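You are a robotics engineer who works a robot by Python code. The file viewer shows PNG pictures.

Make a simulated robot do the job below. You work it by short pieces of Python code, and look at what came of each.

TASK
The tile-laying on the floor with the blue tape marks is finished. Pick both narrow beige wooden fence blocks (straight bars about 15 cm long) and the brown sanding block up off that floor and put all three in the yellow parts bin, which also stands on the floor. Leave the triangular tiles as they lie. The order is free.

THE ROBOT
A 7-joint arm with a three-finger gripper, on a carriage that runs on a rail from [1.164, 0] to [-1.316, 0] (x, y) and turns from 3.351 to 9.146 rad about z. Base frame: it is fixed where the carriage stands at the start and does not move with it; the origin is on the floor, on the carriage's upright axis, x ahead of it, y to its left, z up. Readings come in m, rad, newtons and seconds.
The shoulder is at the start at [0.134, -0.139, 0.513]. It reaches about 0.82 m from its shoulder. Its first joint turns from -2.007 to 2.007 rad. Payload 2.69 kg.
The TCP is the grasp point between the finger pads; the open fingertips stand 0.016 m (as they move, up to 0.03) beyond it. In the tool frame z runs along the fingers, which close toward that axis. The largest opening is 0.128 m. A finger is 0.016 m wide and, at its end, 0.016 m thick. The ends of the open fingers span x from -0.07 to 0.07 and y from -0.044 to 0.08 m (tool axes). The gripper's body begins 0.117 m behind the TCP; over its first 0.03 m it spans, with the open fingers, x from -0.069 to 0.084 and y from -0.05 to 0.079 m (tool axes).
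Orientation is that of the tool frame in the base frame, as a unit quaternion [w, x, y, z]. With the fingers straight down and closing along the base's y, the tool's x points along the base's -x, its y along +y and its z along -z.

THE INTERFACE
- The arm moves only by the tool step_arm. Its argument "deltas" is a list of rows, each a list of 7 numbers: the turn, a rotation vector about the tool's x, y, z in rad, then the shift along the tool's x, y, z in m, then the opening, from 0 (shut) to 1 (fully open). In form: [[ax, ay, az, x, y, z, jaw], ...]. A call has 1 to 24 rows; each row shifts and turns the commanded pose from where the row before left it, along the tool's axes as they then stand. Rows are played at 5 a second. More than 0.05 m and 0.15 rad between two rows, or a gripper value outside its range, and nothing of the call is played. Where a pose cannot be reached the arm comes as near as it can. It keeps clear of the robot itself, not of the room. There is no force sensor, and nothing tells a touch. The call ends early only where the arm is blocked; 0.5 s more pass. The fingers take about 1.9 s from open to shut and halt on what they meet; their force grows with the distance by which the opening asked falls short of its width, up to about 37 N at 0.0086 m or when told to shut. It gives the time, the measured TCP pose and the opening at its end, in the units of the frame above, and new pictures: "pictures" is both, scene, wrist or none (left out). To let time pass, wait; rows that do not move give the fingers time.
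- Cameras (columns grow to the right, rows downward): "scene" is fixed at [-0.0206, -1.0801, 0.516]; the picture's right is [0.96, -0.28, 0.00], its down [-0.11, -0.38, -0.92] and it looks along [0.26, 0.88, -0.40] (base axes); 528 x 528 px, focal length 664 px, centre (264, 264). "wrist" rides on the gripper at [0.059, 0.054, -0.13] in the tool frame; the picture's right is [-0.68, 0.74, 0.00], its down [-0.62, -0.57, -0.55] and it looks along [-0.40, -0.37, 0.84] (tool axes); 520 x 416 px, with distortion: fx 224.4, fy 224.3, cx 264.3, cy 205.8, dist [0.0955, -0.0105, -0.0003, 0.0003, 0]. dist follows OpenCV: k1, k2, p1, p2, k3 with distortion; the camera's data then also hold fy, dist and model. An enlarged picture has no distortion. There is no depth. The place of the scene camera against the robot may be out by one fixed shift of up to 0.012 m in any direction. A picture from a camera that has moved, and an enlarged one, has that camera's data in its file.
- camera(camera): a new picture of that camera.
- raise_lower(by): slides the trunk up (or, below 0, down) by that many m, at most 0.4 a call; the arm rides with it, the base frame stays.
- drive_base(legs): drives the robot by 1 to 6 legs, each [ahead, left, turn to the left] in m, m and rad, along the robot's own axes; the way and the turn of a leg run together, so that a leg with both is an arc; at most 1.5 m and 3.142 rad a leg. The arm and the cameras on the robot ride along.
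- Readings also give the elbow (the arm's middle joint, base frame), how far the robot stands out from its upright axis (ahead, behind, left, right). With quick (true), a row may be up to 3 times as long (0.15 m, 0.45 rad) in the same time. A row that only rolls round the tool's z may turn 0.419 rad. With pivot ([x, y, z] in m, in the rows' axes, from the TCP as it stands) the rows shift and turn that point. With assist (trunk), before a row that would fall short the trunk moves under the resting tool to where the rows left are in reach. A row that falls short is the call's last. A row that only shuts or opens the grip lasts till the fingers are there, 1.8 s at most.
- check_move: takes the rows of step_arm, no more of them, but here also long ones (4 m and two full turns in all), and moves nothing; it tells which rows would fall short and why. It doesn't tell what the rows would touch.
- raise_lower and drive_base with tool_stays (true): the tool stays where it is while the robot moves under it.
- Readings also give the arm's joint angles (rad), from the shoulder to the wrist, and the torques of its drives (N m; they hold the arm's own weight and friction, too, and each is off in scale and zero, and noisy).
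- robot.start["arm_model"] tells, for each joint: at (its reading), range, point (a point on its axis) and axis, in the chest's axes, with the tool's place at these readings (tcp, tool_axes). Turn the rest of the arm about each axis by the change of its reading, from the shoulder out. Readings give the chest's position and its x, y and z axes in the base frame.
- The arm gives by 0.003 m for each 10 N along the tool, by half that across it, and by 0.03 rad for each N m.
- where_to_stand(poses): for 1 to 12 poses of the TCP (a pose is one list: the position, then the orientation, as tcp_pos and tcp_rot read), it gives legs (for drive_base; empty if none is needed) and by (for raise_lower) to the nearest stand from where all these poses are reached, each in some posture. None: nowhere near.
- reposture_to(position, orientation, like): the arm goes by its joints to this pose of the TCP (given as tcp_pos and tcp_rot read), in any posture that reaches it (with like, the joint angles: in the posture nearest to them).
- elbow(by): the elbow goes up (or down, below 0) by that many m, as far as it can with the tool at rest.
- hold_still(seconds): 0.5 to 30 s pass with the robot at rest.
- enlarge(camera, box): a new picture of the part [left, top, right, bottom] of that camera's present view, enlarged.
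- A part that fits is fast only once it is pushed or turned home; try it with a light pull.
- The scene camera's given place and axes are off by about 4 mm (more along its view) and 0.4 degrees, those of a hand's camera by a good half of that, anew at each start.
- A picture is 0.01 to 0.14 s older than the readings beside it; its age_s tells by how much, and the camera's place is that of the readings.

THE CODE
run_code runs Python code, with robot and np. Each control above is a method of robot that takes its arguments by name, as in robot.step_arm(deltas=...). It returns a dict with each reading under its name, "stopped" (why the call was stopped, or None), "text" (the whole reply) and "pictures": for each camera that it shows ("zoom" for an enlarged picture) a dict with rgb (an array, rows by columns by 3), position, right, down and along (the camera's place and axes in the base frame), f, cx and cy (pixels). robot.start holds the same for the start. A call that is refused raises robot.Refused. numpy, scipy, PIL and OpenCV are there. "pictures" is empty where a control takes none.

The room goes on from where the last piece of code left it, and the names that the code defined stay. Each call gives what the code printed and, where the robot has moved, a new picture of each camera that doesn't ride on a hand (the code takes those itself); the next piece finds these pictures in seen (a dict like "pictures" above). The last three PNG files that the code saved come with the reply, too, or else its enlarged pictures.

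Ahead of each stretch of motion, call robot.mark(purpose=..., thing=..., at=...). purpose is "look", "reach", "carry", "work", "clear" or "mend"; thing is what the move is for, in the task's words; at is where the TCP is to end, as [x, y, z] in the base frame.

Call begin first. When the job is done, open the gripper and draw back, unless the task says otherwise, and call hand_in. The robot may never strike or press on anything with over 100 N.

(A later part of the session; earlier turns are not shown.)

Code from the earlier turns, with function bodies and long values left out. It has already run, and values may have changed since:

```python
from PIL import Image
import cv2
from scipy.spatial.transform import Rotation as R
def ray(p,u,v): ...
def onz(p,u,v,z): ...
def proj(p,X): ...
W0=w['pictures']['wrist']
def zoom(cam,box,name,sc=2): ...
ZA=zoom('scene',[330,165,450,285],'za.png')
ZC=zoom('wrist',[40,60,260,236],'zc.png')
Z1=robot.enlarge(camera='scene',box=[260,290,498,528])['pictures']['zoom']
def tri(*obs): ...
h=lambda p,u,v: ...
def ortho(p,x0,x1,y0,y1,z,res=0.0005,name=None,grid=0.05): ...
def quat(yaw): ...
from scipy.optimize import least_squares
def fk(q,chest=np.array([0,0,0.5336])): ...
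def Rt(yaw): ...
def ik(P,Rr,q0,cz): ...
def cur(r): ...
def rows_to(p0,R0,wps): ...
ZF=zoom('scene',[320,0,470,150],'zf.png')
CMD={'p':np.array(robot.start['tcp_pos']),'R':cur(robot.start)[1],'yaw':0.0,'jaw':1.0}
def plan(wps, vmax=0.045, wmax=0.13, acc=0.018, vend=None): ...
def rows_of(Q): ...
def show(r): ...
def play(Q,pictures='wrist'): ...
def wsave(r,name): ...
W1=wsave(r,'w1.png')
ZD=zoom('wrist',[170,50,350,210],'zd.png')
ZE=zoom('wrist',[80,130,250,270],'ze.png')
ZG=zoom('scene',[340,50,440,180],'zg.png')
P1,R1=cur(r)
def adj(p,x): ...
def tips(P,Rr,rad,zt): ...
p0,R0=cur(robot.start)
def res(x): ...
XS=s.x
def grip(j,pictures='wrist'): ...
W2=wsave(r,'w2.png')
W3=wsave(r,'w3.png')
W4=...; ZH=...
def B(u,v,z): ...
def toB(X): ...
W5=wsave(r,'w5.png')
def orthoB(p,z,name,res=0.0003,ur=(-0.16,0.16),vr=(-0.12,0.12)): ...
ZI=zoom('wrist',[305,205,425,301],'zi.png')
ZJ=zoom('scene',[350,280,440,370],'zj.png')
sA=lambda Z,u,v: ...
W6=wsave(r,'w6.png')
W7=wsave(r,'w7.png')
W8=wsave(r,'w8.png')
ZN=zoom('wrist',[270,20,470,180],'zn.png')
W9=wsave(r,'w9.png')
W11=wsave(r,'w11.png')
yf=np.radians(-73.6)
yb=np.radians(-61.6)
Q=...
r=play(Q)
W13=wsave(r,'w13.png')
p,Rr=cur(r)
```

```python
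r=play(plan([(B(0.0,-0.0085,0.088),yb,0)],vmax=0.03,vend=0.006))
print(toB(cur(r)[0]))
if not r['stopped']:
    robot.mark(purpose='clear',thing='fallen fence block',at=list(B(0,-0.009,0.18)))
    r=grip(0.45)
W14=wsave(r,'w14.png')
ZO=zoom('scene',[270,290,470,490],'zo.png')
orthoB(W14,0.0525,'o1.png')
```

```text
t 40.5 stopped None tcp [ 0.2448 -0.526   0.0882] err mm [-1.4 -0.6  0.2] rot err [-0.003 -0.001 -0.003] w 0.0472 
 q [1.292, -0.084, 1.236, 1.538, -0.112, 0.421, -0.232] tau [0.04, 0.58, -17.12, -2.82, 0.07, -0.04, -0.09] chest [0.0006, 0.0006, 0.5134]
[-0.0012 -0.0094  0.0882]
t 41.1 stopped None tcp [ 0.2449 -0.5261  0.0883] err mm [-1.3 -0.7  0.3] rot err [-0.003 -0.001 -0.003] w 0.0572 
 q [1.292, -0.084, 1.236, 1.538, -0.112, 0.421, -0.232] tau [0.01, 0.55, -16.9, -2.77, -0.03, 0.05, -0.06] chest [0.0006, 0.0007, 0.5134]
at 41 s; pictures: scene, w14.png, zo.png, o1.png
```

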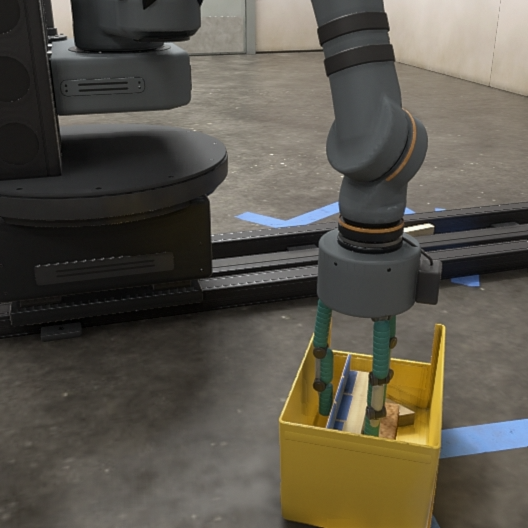

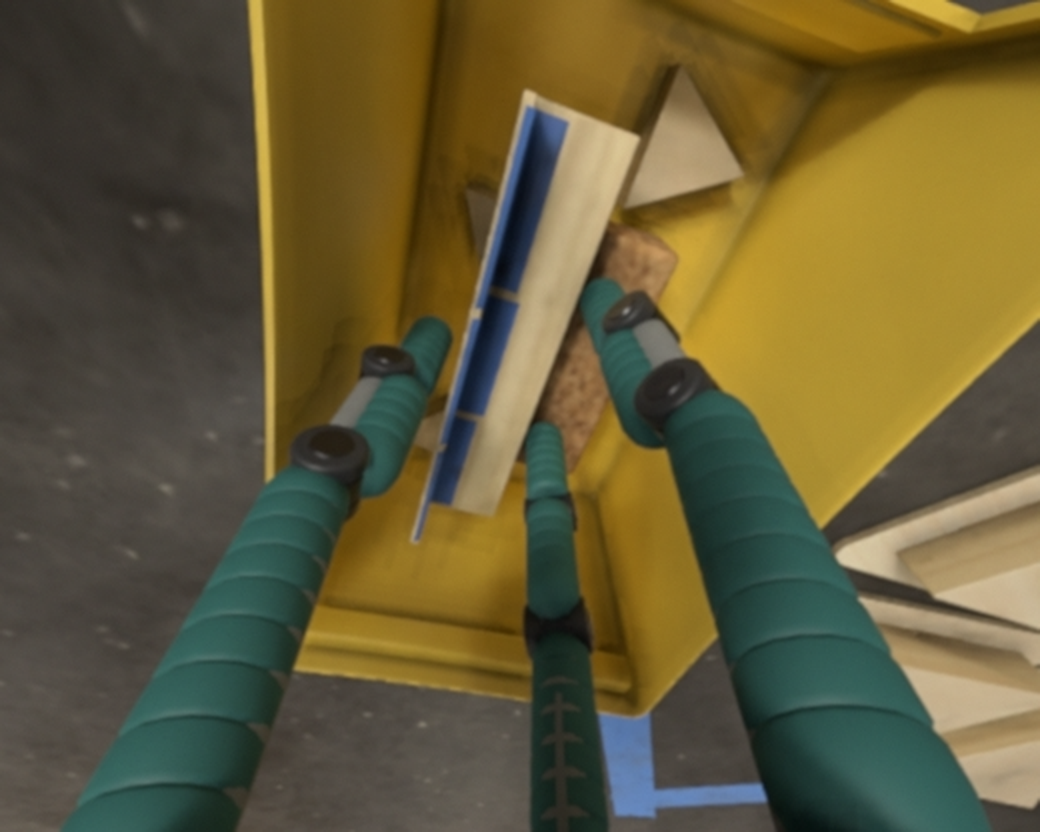

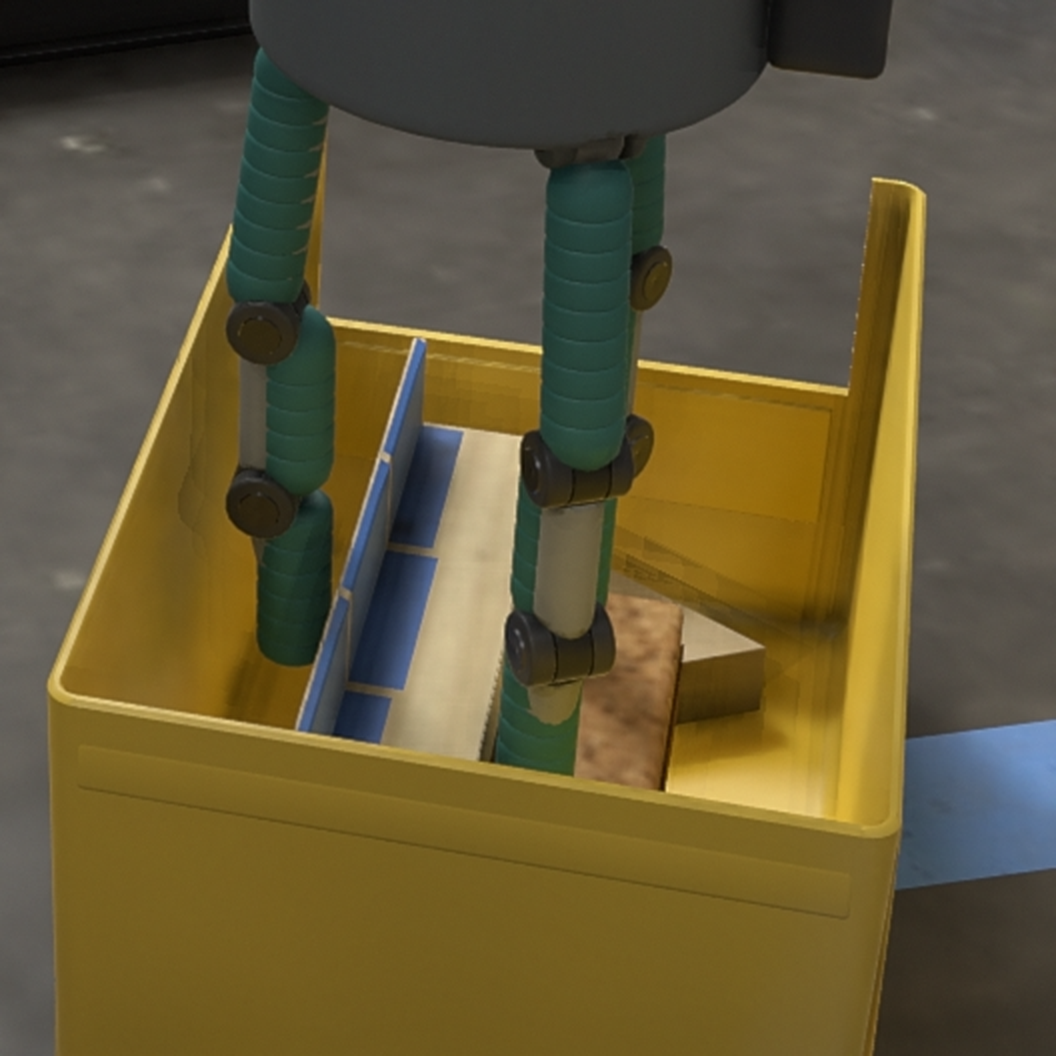

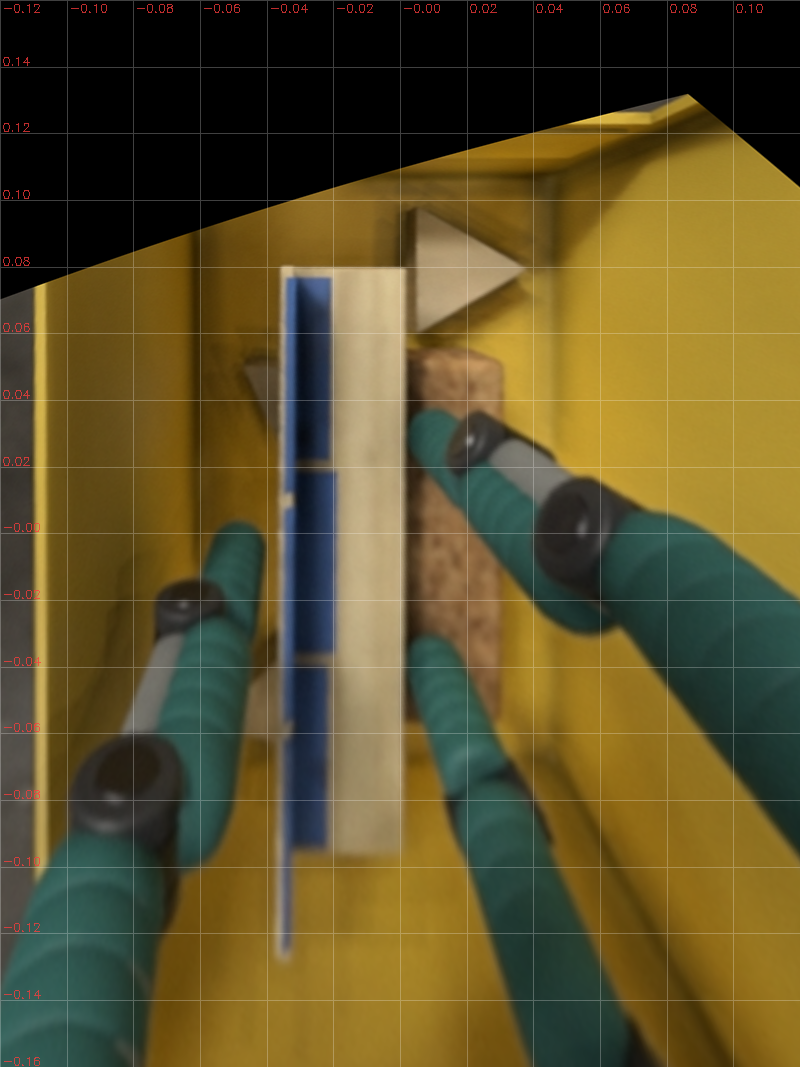

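```python
import matplotlib; matplotlib.use('Agg'); import matplotlib.pyplot as plt
def profile(p,xs,z=0.026,ys=np.arange(-0.06,0.14,0.0001)):
    out=[]
    for x in xs:
        uv=proj(p,np.c_[np.full_like(ys,x),ys,np.full_like(ys,z)]).astype(np.float32)
        out.append(cv2.remap(p['rgb'].astype(np.float32),uv[None,:,0],uv[None,:,1],cv2.INTER_LINEAR)[0])
    return ys,np.mean(out,0)
fig,ax=plt.subplots(5,1,figsize=(16,13))
for a,(nm,p,xs) in zip(ax,[('ZN',ZN,np.linspace(0.682,0.69,9)),('ZN2',ZN,np.linspace(0.57,0.58,9)),('ZE',ZE,np.linspace(0.485,0.495,9)),('W2',W2,np.linspace(0.49,0.5,9)),('ZA',adj(ZA,XS),np.linspace(0.49,0.5,9))]):
    ys,pr=profile(p,xs)
    for c,col in enumerate('rgb'): a.plot(ys*1000,pr[:,c],col)
    a.set_title(nm+' cam %s'%np.array(p['position']).round(4));a.set_xticks(np.arange(-60,141,5));a.grid();a.set_ylim(0,130)
plt.tight_layout();plt.savefig('prof.png',dpi=80)
for psi,jaw,z in [(9.5,0.3,0.057),(9.5,0.24,0.04),(9.5,0.3,0.032)]:
    ps=np.radians(psi)
    wps=[(B(0,-0.009,0.19),Rt(yb),0.45),([0.55,-0.1,0.17],Rt(ps/2),jaw),([0.585,0.043,0.12],Rt(ps),jaw),([0.585,0.043,0.08],Rt(ps),jaw),([0.585,0.043,z],Rt(ps),jaw)]
    print(robot.check_move(deltas=rows_to(CMD['p'],CMD['R'],wps))['text'])
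wps=[(B(0,-0.009,0.19),Rt(yb),0.45),([0.585,0.1,0.17],Rt(0),0.3),([0.585,0.1,0.04],Rt(0),0.3)]
print('on the rail:',robot.check_move(deltas=rows_to(CMD['p'],CMD['R'],wps))['text'])
```

```text
Traceback (most recent call last):
  File "code24", line 2, in <module>
    import matplotlib; matplotlib.use('Agg'); import matplotlib.pyplot as plt
    ^^^^^^^^^^^^^^^^^
ModuleNotFoundError: No module named 'matplotlib'
at 41 s; pictures: none, as the robot has not moved
```

```python
def strip(p,x0,x1,z=0.026,y0=-0.04,y1=0.13,res=0.00015,gain=2.0):
    im=ortho(p,x0,x1,y0,y1,z,res=res,grid=0)
    im=np.ascontiguousarray((255*(im/255.)**(1/gain)).astype(np.uint8))
    for g in np.arange(y0,y1,0.005):
        v=int(round((y1-g)/res));cv2.line(im,(0,v),(14,v),(255,0,0),1);cv2.putText(im,'%d'%round(g*1000),(16,v+4),0,0.4,(255,255,0),1)
    return im
ims=[strip(ZN,0.49,0.535),strip(ZN,0.64,0.69),strip(ZE,0.485,0.53),strip(W2,0.485,0.53),strip(adj(ZA,XS),0.49,0.535)]
Image.fromarray(np.hstack(ims)).save('prof.png')
for p in (ZN,ZE,W2,adj(ZA,XS)): print(np.array(p['position']))
for psi,jaw,z in [(9.5,0.3,0.057),(9.5,0.24,0.04),(9.5,0.3,0.032)]:
    ps=np.radians(psi)
    wps=[(B(0,-0.009,0.19),Rt(yb),0.45),([0.55,-0.1,0.17],Rt(ps/2),jaw),([0.585,0.043,0.12],Rt(ps),jaw),([0.585,0.043,0.08],Rt(ps),jaw),([0.585,0.043,z],Rt(ps),jaw)]
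    print(robot.check_move(deltas=rows_to(CMD['p'],CMD['R'],wps))['text'])
wps=[(B(0,-0.009,0.19),Rt(yb),0.45),([0.585,0.1,0.17],Rt(0),0.3),([0.585,0.1,0.04],Rt(0),0.3)]
print('on the rail:',robot.check_move(deltas=rows_to(CMD['p'],CMD['R'],wps))['text'])
```

```text
[0.4853 0.0181 0.2709]
[0.5483 0.26   0.279 ]
[0.5431 0.2362 0.1716]
[-0.0281 -1.0862  0.5147]
every row is in reach
every row is in reach
every row is in reach
on the rail: every row is in reach
at 41 s; pictures: scene, prof.png
```

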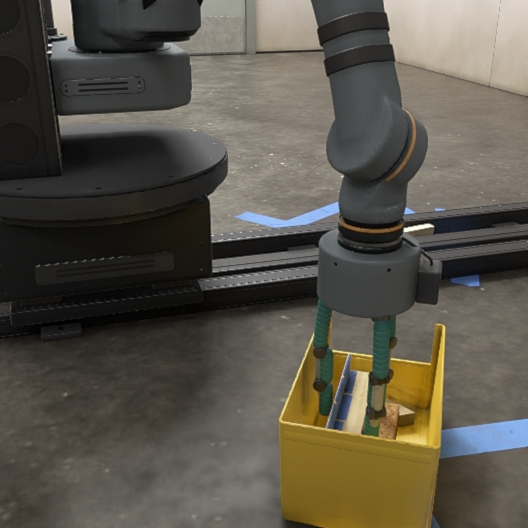

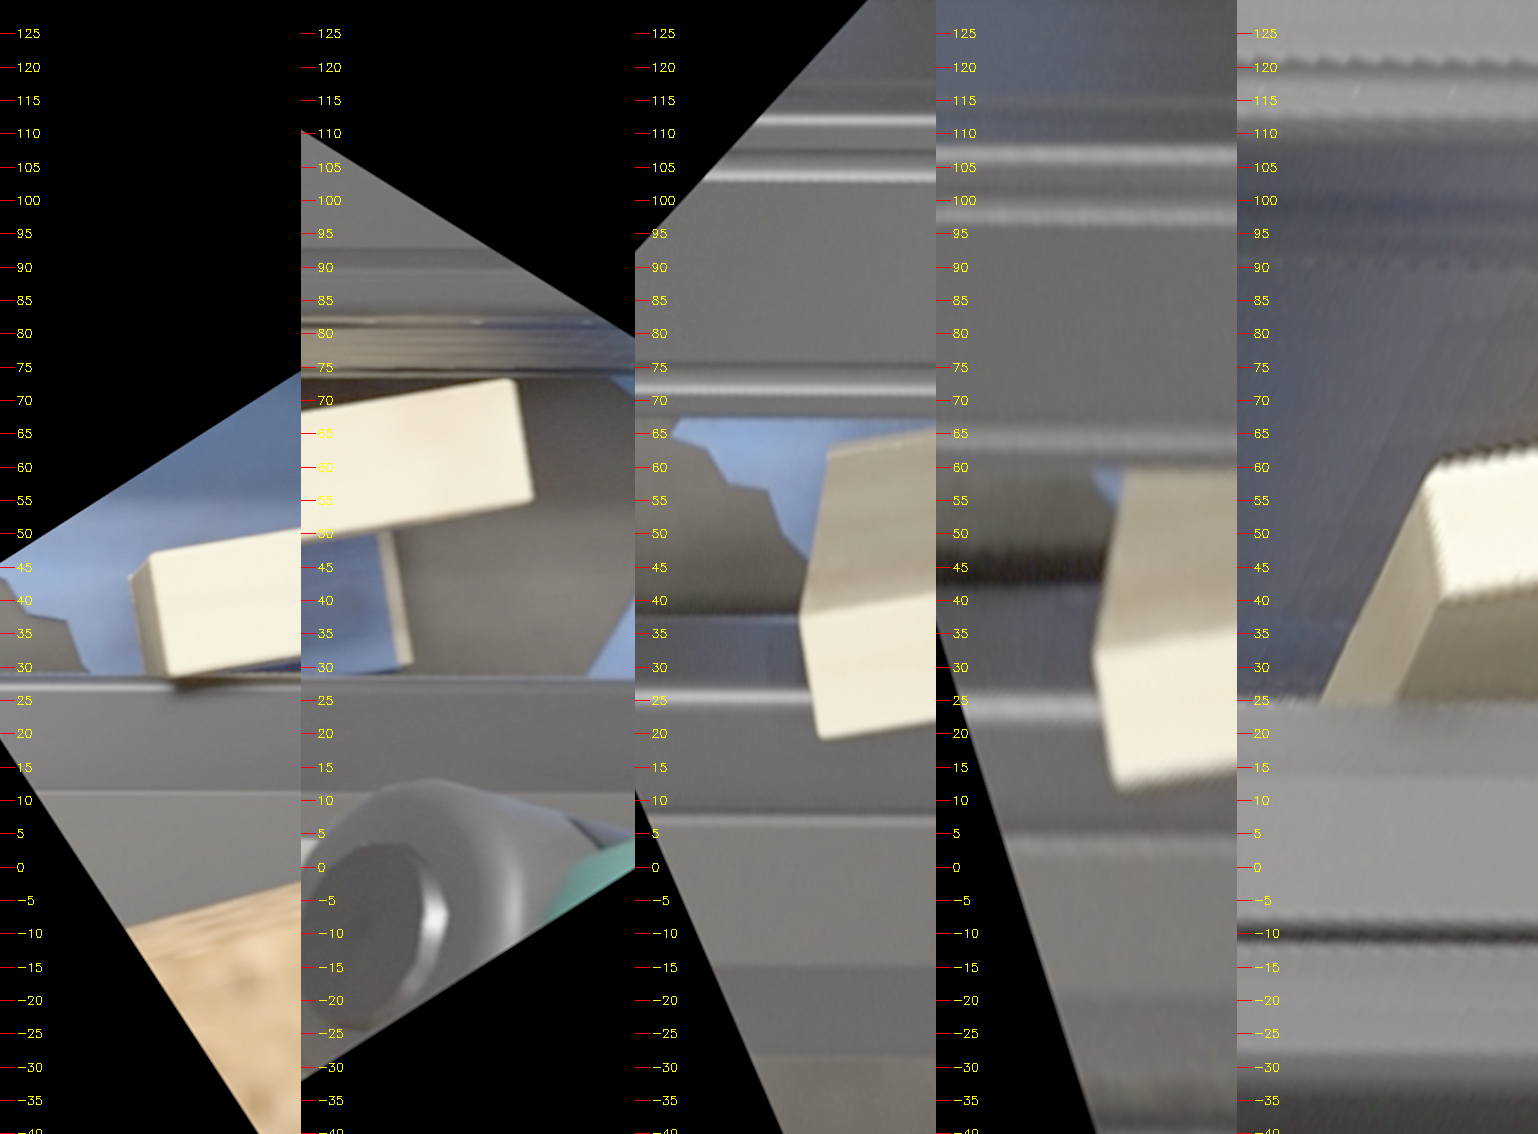

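```python
def wadj(p,x,base=None):
    # x: shift and turn in the wrist camera's own axes (zoom pictures share these axes)
    A=np.array([p['right'],p['down'],p['along']]).T
    q=dict(p);q['position']=np.array(p['position'])+A@x[:3];Rr=R.from_rotvec(A@x[3:6])
    for k in('right','down','along'): q[k]=Rr.apply(p[k])
    return q
print(np.array(ZN['along']),np.array(W8['along']))
pts={
'T1':(0.0003,[h(W1,783,164),h(W4,1034,124),h(W6,819,541)],[h(ZA,361,306)]),
'T3':(0.0003,[h(W3,832,522),h(W4,858,391),h(W6,726,648),h(W7,764,776)],[]),
'T4':(0.0003,[h(W6,595,342),h(W7,618,432)],[]),
'T5':(0.0003,[h(W6,608,97),h(W7,664,95)],[]),
'T6':(0.0003,[h(W6,691,152),h(W7,788,181)],[]),
'T8':(0.0003,[h(ZE,147,120),h(W1,201,294),h(W4,0,0)][:2]+[h(W8,565,33)],[]),
'T9':(0.0003,[h(W0,633,539),h(W5,402,674),h(W8,503,732)],[]),
'n1':(0.0325,[h(ZE,174,274),h(ZN,212,86),h(W2,75,447),h(W7,337,737)][:3],[h(ZA,320,622)]),
'n2':(0.0325,[h(ZE,148,333),h(ZN,155,208),h(W2,62,477),h(W7,337,737),h(W6,390,593)],[h(ZA,362,648)]),
'n3':(0.0325,[h(ZE,797,680),h(ZN,879,586),h(W2,428,620),h(W7,503,816),h(W6,515,675)],[h(ZA,916,541)]),
'n4':(0.0325,[h(ZE,836,635),h(ZN,952,496),h(W2,446,602)],[h(ZA,870,517)]),
'f1':(0.0325,[h(ZD,186,172),h(W2,364,160)],[h(ZA,107,405)]),
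'f2':(0.0325,[h(ZD,124,243),h(W2,325,210)],[h(ZA,135,428)]),
'f3':(0.0325,[h(ZD,663,773),h(W2,645,510)],[h(ZA,700,369)]),
'g1':(0.018,[h(ZI,297,270),h(W11,499,424)],[h(ZJ,503,876)]),
'g2':(0.018,[h(ZI,528,689),h(W11,596,128)],[h(ZJ,841,342)]),
'b1':(None,[h(ZC,818,358),h(W9,591,53),h(W13,650,80),h(W14,680,65)],[(Z1,279,239)]),
'b2':(None,[h(ZC,795,450),h(W9,642,133),h(W13,703,163),h(W14,745,175)],[(Z1,344,272)]),
}
names=list(pts);X0=np.concatenate([onz(*pts[n][1][0],pts[n][0] or 0.02) for n in names])
def ang(p,u,v,X):
    o,d=ray(p,u,v);e=X-o;L=np.linalg.norm(e);return np.cross(d,e)/np.hypot(0.0004,0.002*L if L<0.75 else 0.0006)
def res2(x):
    xw,xs=x[:6],x[6:12];out=[xw[:3]/0.0025,xw[3:]/0.004,xs[:3]/0.008,xs[3:]/0.007]
    for i,n in enumerate(names):
        X=x[13+3*i:16+3*i];z,ow,os_=pts[n]
        if z is not None: out.append([(X[2]-z)/0.0004])
        for p,u,v in ow: out.append(ang(wadj(p,xw),u,v,X))
        for p,u,v in os_: out.append(ang(adj(p,xs),u,v,X))
    for Z,T,uv in [(ZF,tips(p0,R0,0.072,0.016),[(238,723),(831,816),(145,859)]),(ZG,tips(P1,R1,0.0463,x[12]),[(362,913),(606,969),(329,991)])]:
        for X,q in zip(T,uv): out.append(ang(adj(Z,xs),(q[0]-.5)/2,(q[1]-.5)/2,X)/1.5)
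    return np.concatenate(out)
s=least_squares(res2,np.r_[np.zeros(6),XS[:6],0.027,X0],loss='soft_l1')
XW=s.x[:6];XS2=s.x[6:12];print('wrist',XW,'scene',XS2,'ext',s.x[12],'rms',np.sqrt(np.mean(s.fun**2)),np.abs(s.fun).max())
PT={n:s.x[13+3*i:16+3*i] for i,n in enumerate(names)}
for n in names: print(n,PT[n],[round(float(np.linalg.norm(np.cross(ray(wadj(p,XW),u,v)[1],PT[n]-wadj(p,XW)['position']))*1000),1) for p,u,v in pts[n][1]])
def circ(p,C,Rr,rad=0.008): 
    t=np.linspace(0,2*np.pi,40);return proj(p,C+Rr.apply(np.c_[rad*np.cos(t),rad*np.sin(t),0*t]))
im=cv2.resize(ZD['rgb'],None,fx=2,fy=2,interpolation=cv2.INTER_CUBIC)
for cam,col in((ZD,(255,0,0)),(wadj(ZD,XW),(255,255,0))):
    for T in tips(P1,R1,0.0463,s.x[12]-0.001): cv2.polylines(im,[(circ(cam,T,R1)*2+.5).round().astype(np.int32)],True,col,1)
Image.fromarray(im).save('cal.png')
```

```text
[ 0.2978 -0.4617 -0.8357] [ 0.2978 -0.4617 -0.8357]
wrist [ 0.0006 -0.0008  0.0035  0.0002  0.0034 -0.0026] scene [-0.0027  0.0019 -0.0021 -0.0025  0.0021  0.0059] ext 0.02738266214671331 rms 0.4607266526663148 1.659547906851245
T1 [0.6591 0.3379 0.0004] [0.6, 0.5, 1.2]
T3 [0.778  0.2303 0.0004] [0.5, 0.6, 2.6, 1.2]
T4 [0.4132 0.2548 0.0003] [0.2, 0.2]
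T5 [0.3072 0.309  0.0003] [0.8, 0.4]
T6 [0.3464 0.3357 0.0003] [1.2, 0.6]
T8 [0.4874 0.0476 0.0002] [0.6, 1.0, 0.3]
T9 [ 0.8121 -0.5437  0.0004] [0.0, 0.9, 1.2]
n1 [0.5135 0.0456 0.0324] [0.3, 0.4, 0.1]
n2 [0.5161 0.0279 0.0325] [1.2, 0.6, 0.3, 0.4, 1.4]
n3 [0.6688 0.0538 0.0325] [0.2, 0.2, 0.5, 0.5, 1.9]
n4 [0.6657 0.0711 0.0325] [0.6, 0.3, 0.3]
f1 [0.5242 0.1963 0.0325] [0.3, 0.2]
f2 [0.5241 0.1786 0.0325] [0.4, 0.2]
f3 [0.6785 0.1792 0.0326] [0.3, 0.3]
g1 [ 0.3756 -0.3551  0.0179] [0.3, 0.2]
g2 [ 0.4818 -0.2428  0.0179] [0.3, 0.4]
b1 [ 0.3167 -0.4511  0.021 ] [1.6, 1.0, 0.4, 0.1]
b2 [ 0.3384 -0.4892  0.0213] [1.1, 0.8, 0.4, 0.3]
at 41 s; pictures: cal.png
```

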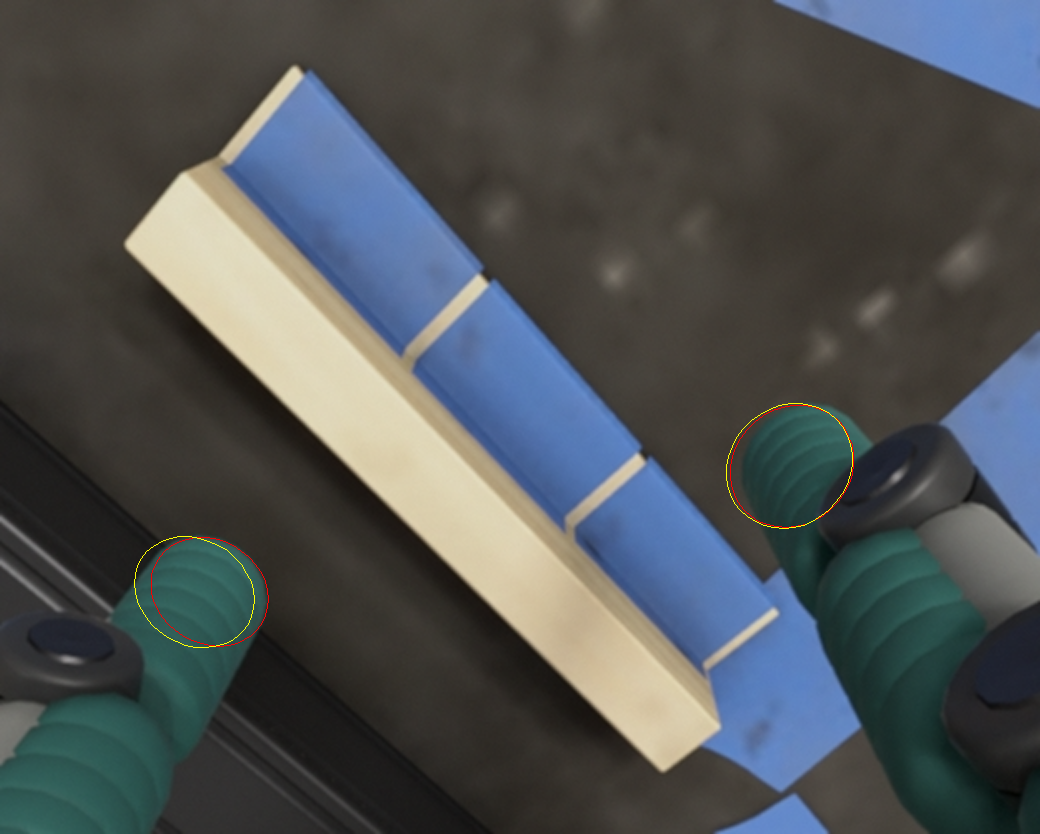

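```python
def res3(x):
    out=[res2(x)]
    T=tips(P1,R1,0.0463,x[12]-0.001)
    for X,q in ((T[0],(804,465)),(T[2],(207,592))):
        o,d=ray(wadj(ZD,x[:6]),(q[0]-.5)/2,(q[1]-.5)/2);out.append(np.cross(d,X-o)/0.0003)
    return np.concatenate(out)
s=least_squares(res3,s.x,loss='soft_l1')
XW=s.x[:6];XS2=s.x[6:12];print('wrist',XW,'scene',XS2,'ext',s.x[12],'rms',np.sqrt(np.mean(s.fun**2)),np.abs(s.fun).max())
PT={n:s.x[13+3*i:16+3*i] for i,n in enumerate(names)}
for n in ('n1','n2','n3','n4'): print(n,PT[n])
# held far block in ZH: tip height over its base
P4=np.array([0.5571,0.0884,0.1687]);R4=R.from_rotvec([0,0.002,0])*Rt(0.12)
cam=adj(ZH,XS2)
im=cv2.resize(ZH['rgb'],None,fx=2,fy=2,interpolation=cv2.INTER_CUBIC)
for T in tips(P4,R4,0.0224,0.030): cv2.polylines(im,[(circ(cam,T,R4,0.007)*2+.5).round().astype(np.int32)],True,(255,0,0),1)
for b in (0.0404,0.0404-0.0325):
    e=P4+R4.apply([[0.078,-0.0032,b],[-0.078,-0.0032,b]]);cv2.polylines(im,[(proj(cam,e)*2+.5).round().astype(np.int32)],False,(255,255,0),1)
Image.fromarray(im[200:560,50:800]).resize((1500,720),Image.LANCZOS).save('cal.png')
```

```text
wrist [-0.0013 -0.0005  0.0035  0.0012  0.0057 -0.0023] scene [-0.0031  0.0025 -0.0019 -0.002   0.0041  0.005 ] ext 0.027649486994402735 rms 0.5101061227335678 1.4801327003848024
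n1 [0.5127 0.0449 0.0324]
n2 [0.5152 0.0272 0.0325]
n3 [0.6678 0.0531 0.0325]
n4 [0.6648 0.0704 0.0325]
at 41 s; pictures: cal.png
```

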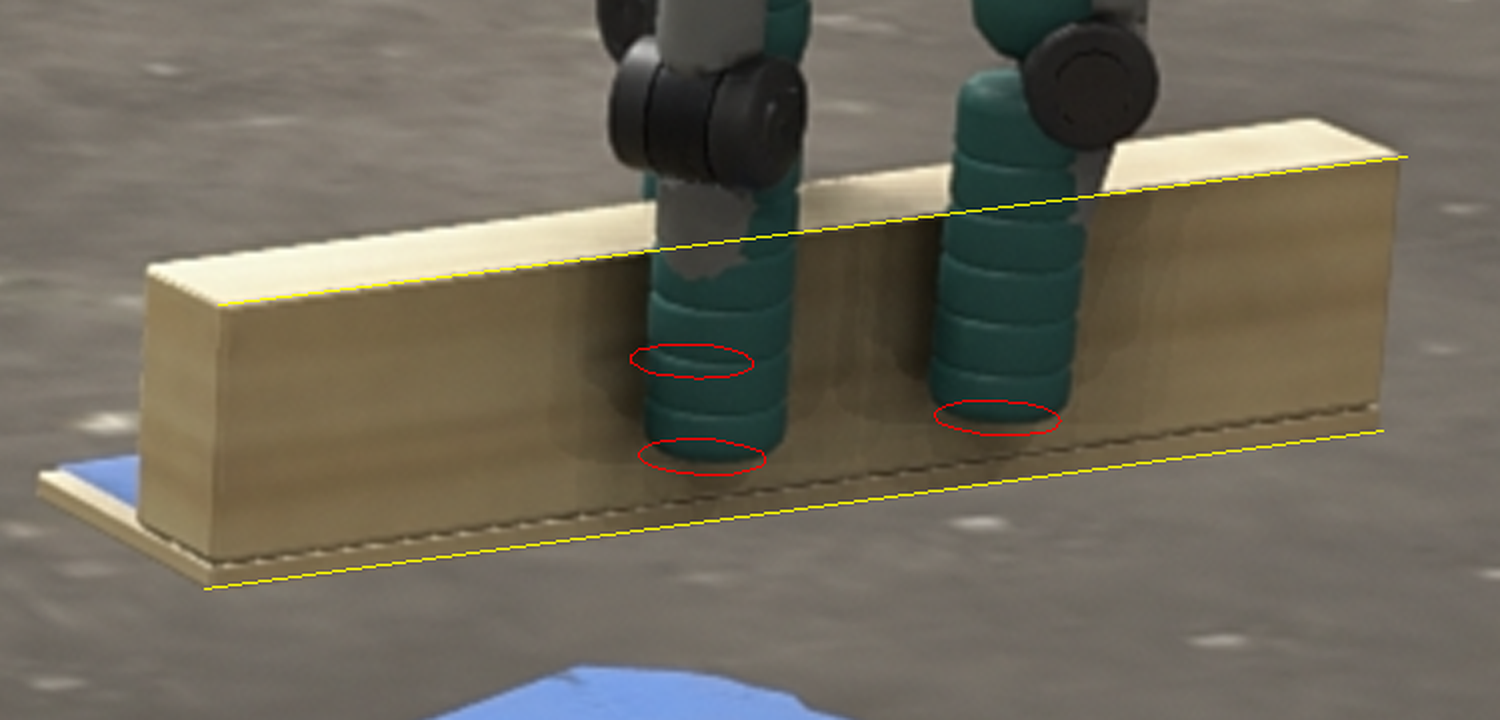

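```python
yn=np.radians(9.6)
Q=plan([(B(0,-0.0085,0.14),yb,0.45),(B(0.05,-0.002,0.18),np.radians(-57),0.45),([0.47,-0.25,0.17],np.radians(-25),0.29),([0.575,0.005,0.13],np.radians(7),0.29),([0.584,0.042,0.082],yn,0.29)],vmax=0.047,vend=0.011)
print(len(Q),robot.check_move(deltas=rows_of(Q))['text'])
robot.mark(purpose='reach',thing='fence block between the rail beams',at=[0.583,0.042,0.0555])
r=play(Q)
W15=wsave(r,'w15.png');P15,R15=cur(r)
ZQ=zoom('wrist',[170,90,350,250],'zq.png')
ZR=zoom('scene',[355,175,443,263],'zr.png')
```

```text
20 every row is in reach
t 45.5 stopped None tcp [0.5818 0.0424 0.0817] err mm [-2.2  0.4 -0.3] rot err [-0.004  0.006  0.001] w 0.0374 
 q [0.274, -0.501, 1.229, 1.623, -0.098, 0.342, -0.017] tau [0.63, 0.27, -16.69, -2.2, 0.06, -0.07, -0.01] chest [0.0006, 0.0007, 0.5134]
at 46 s; pictures: scene, w15.png, zq.png, zr.png
```

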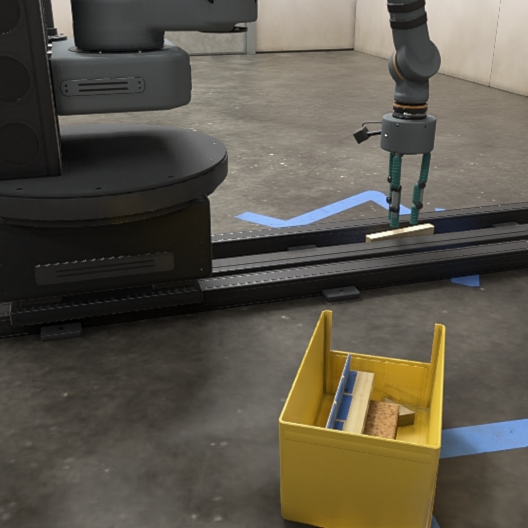

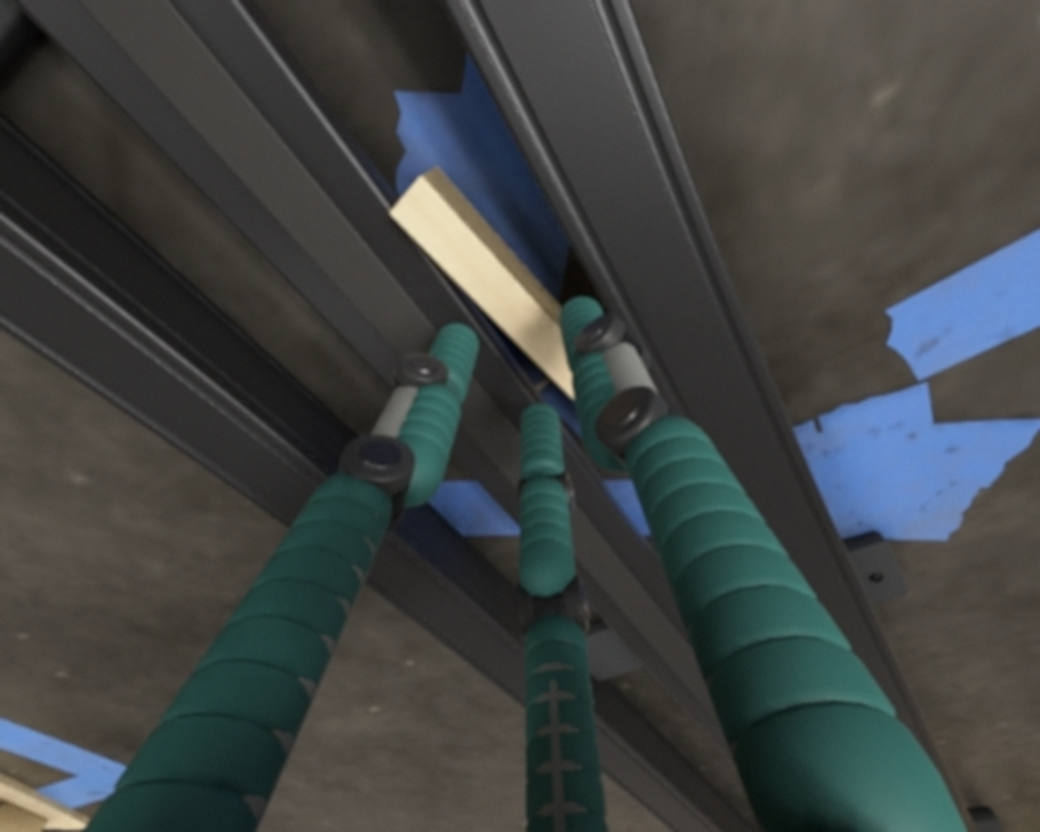

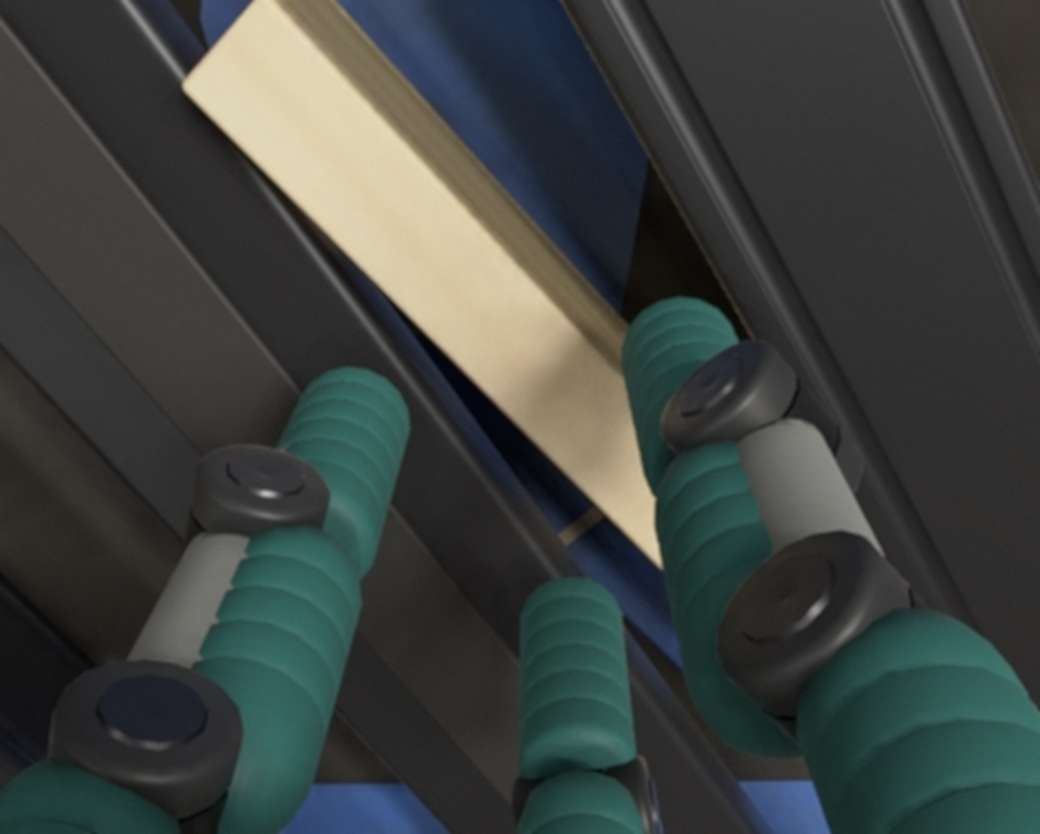

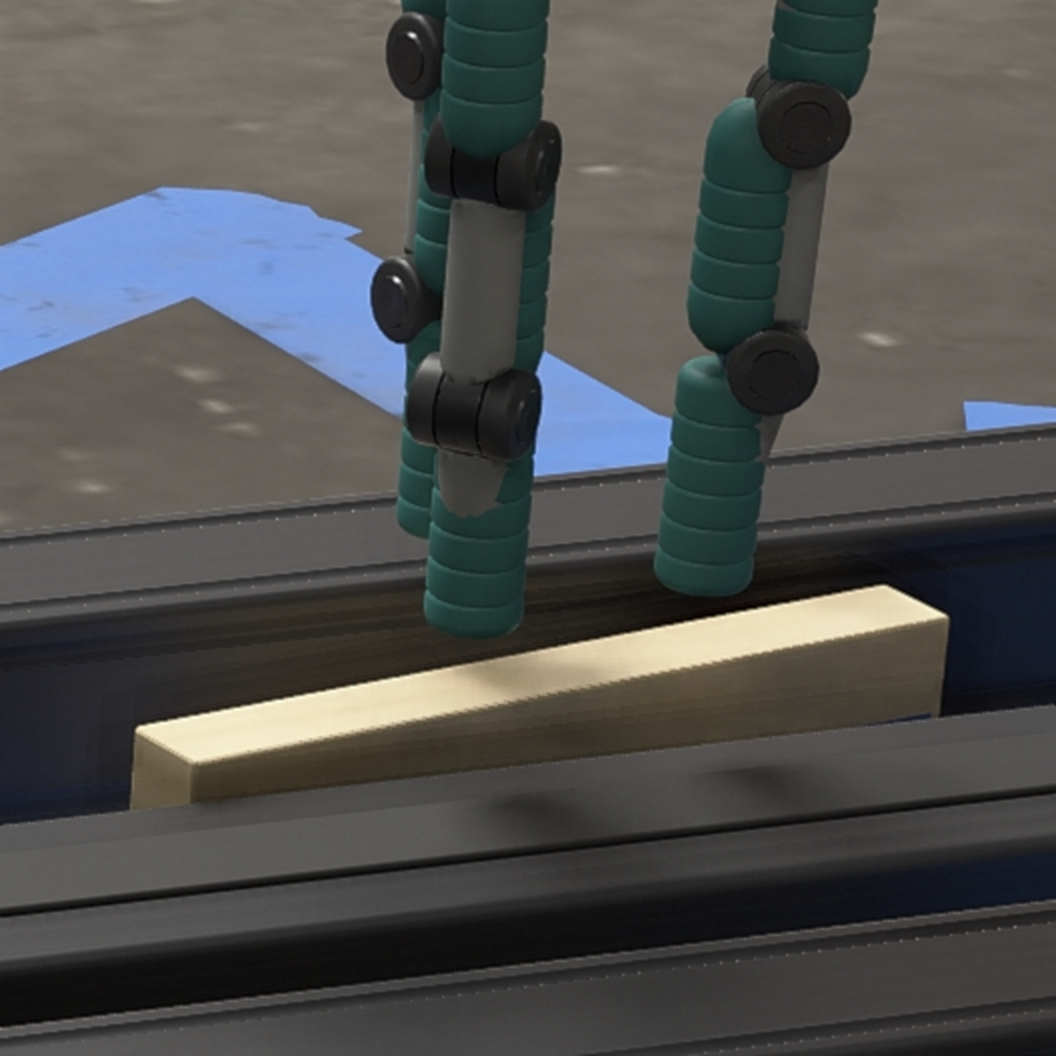

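```python
def foot(Zp,P,Rr,w,name,z=0.0325,box=(0.50,0.66,0.0,0.11),res=0.00013):
    x0,x1,y0,y1=box
    im=ortho(wadj(Zp,XW),x0,x1,y0,y1,z,res=res,grid=0.01)
    px=lambda X:(int(round((X[0]-x0)/res)),int(round((y1-X[1])/res)))
    for T in tips(P,Rr,w/2+0.008,0.0287): cv2.circle(im,px(T),int(0.008/res),(255,0,0),1);print('tip',T)
    for y in (0.028,0.080): cv2.line(im,px((x0,y)),px((x1,y)),(0,255,255),1)
    Image.fromarray(im).save(name)
foot(ZQ,P15,R15,0.0374,'o1.png')
def sc_overlay(Z,P,Rr,w,name):
    cam=adj(Z,XS2);im=cv2.resize(Z['rgb'],None,fx=2,fy=2,interpolation=cv2.INTER_CUBIC)
    for T in tips(P,Rr,w/2+0.008,0.0287): cv2.polylines(im,[(circ(cam,T,Rr,0.006)*2+.5).round().astype(np.int32)],True,(255,0,0),1)
    for y,z in ((0.028,0.026),(0.080,0.042),(0.086,0.045)):
        cv2.polylines(im,[(proj(cam,np.array([[0.5,y,z],[0.68,y,z]]))*2+.5).round().astype(np.int32)],False,(0,255,255),1)
    Image.fromarray(im).save(name)
sc_overlay(ZR,P15,R15,0.0374,'o2.png')
```

```text
tip [0.5772 0.0686 0.0529]
tip [0.6067 0.033  0.0529]
tip [0.5611 0.0252 0.0532]
at 46 s; pictures: o1.png, o2.png
```

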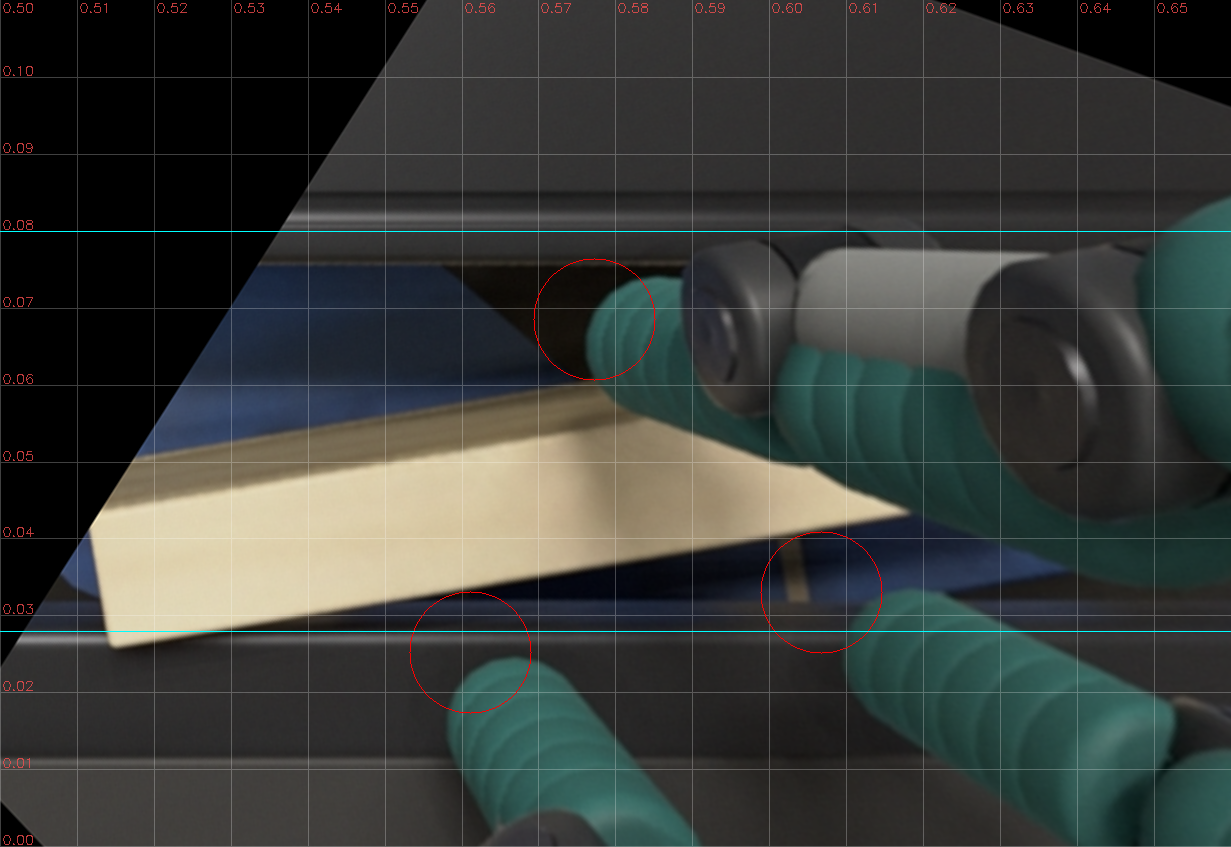

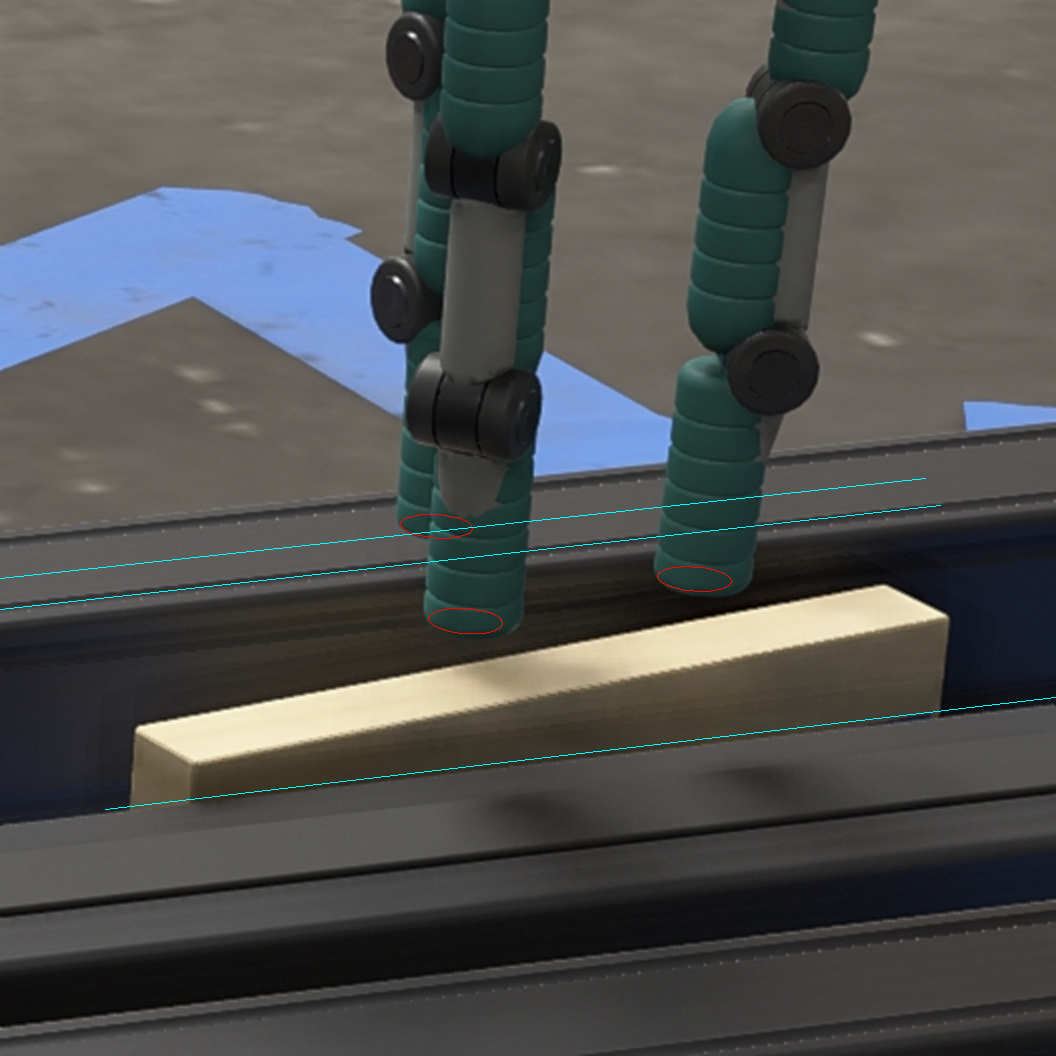

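```python
r=play(plan([([0.5795,0.0398,0.074],yn,0.29),([0.579,0.0397,0.0568],yn,0.29)],vmax=0.012,acc=0.006,vend=0.004))
P16,R16=cur(r)
ZQ=robot.enlarge(camera='wrist',box=[170,90,350,250])['pictures']['zoom']
ZR=robot.enlarge(camera='scene',box=[355,185,443,273])['pictures']['zoom']
foot(ZQ,P16,R16,r['gripper_width'],'o1.png');sc_overlay(ZR,P16,R16,r['gripper_width'],'o2.png')
```

```text
t 47.0 stopped None tcp [0.5768 0.0395 0.0546] err mm [-2.2 -0.2 -2.2] rot err [-0.004  0.006  0.001] w 0.0374 
 q [0.274, -0.496, 1.307, 1.588, -0.084, 0.29, -0.009] tau [-0.35, 0.5, -16.33, -2.37, 0.01, -0.11, -0.02] chest [0.0006, 0.0007, 0.5134]
tip [0.5722 0.0657 0.0258]
tip [0.6017 0.0301 0.0258]
tip [0.5561 0.0223 0.0261]
at 47 s; pictures: scene, o1.png, o2.png
```

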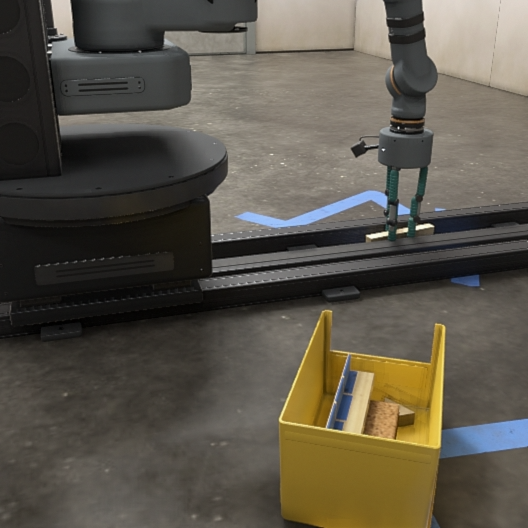

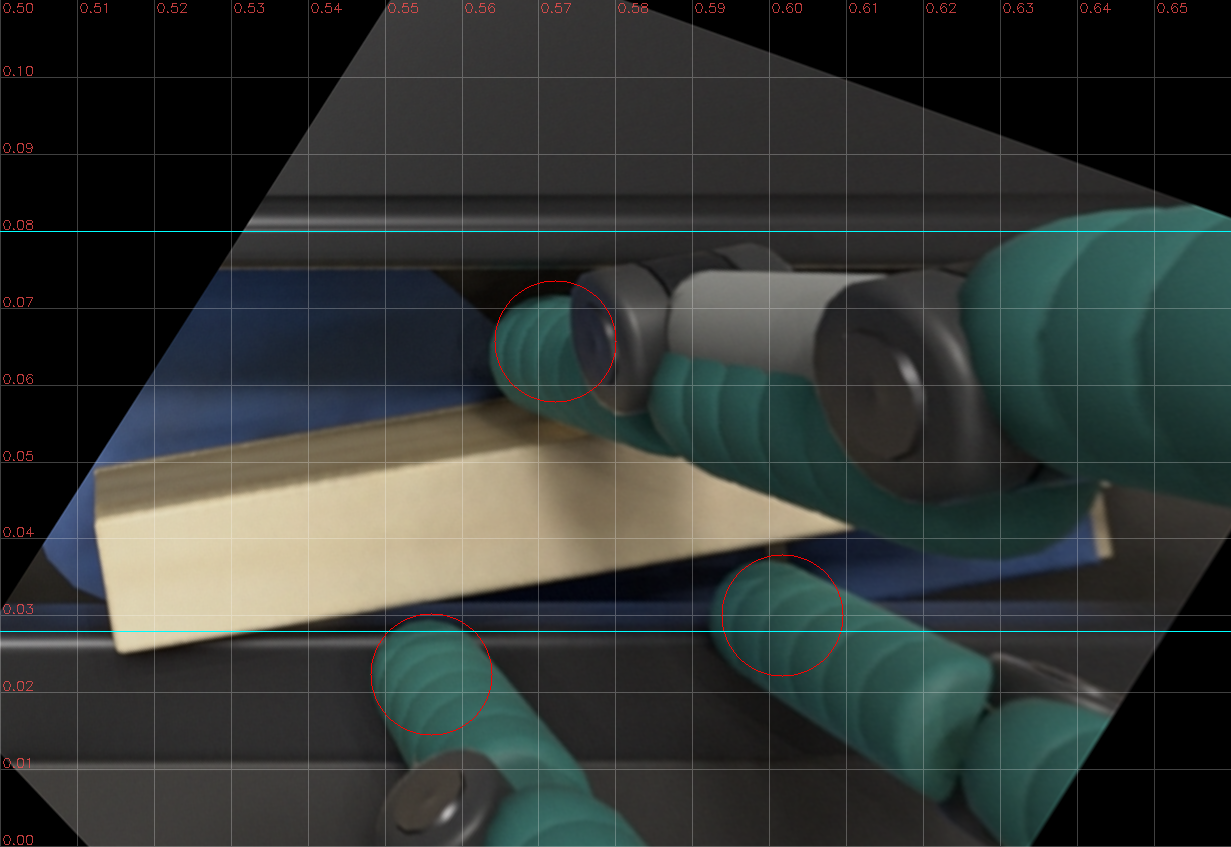

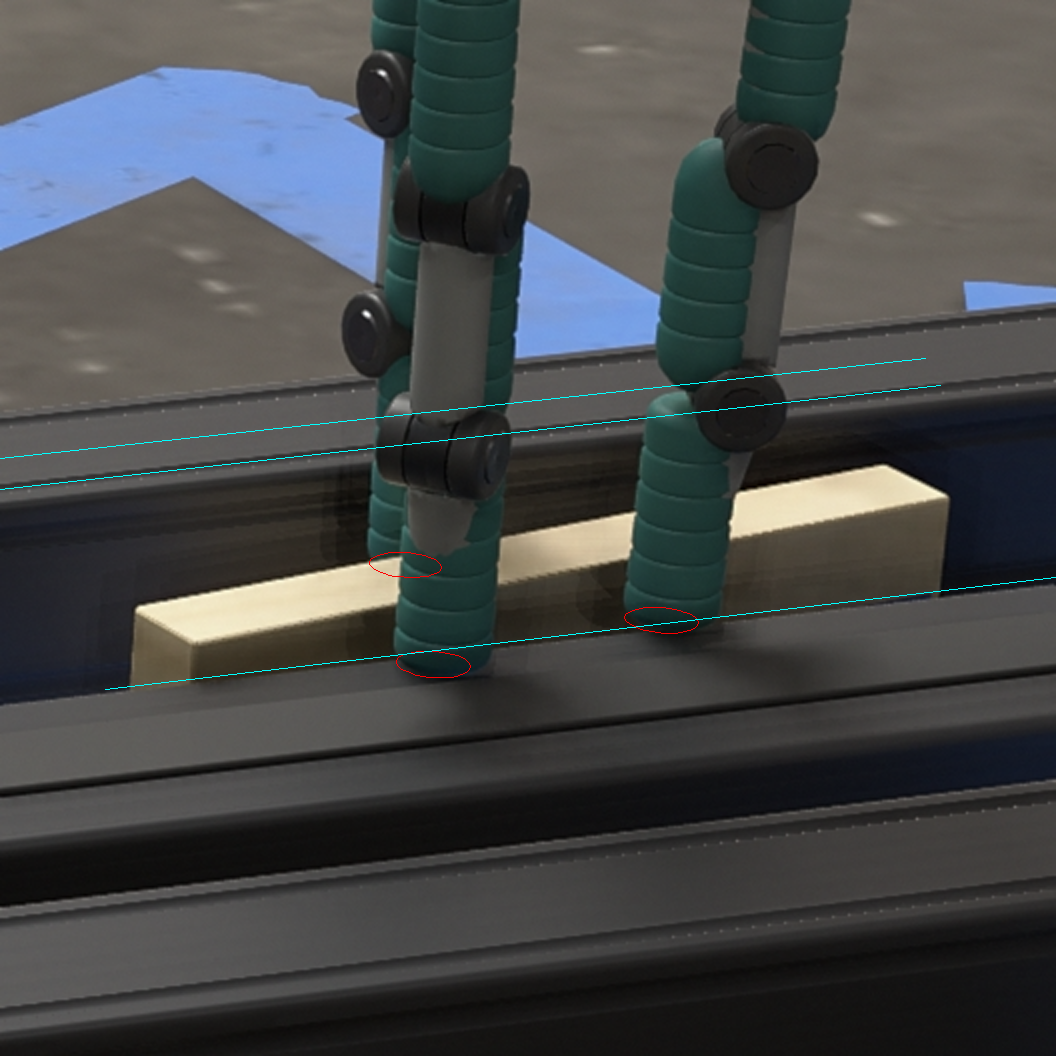

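```python
r=grip(0.0)
P17,R17=cur(r);W17=r['pictures']['wrist']
ZQ17=robot.enlarge(camera='wrist',box=[170,70,370,230])['pictures']['zoom']
ZR=zoom('scene',[355,185,443,273],'zr.png')
foot(ZQ17,P17,R17,r['gripper_width'],'o1.png')
```

```text
t 47.7 stopped None tcp [0.5764 0.0399 0.0553] err mm [-2.6  0.2 -1.5] rot err [-0.002  0.006  0.001] w 0.0295 
 q [0.274, -0.496, 1.304, 1.59, -0.082, 0.291, -0.01] tau [0.23, 0.55, -16.09, -2.17, 0.07, 0.02, -0.1] chest [0.0006, 0.0007, 0.5134]
tip [0.5724 0.0623 0.0266]
tip [0.5976 0.0319 0.0265]
tip [0.5587 0.0253 0.0267]
at 48 s; pictures: scene, zr.png, o1.png
```

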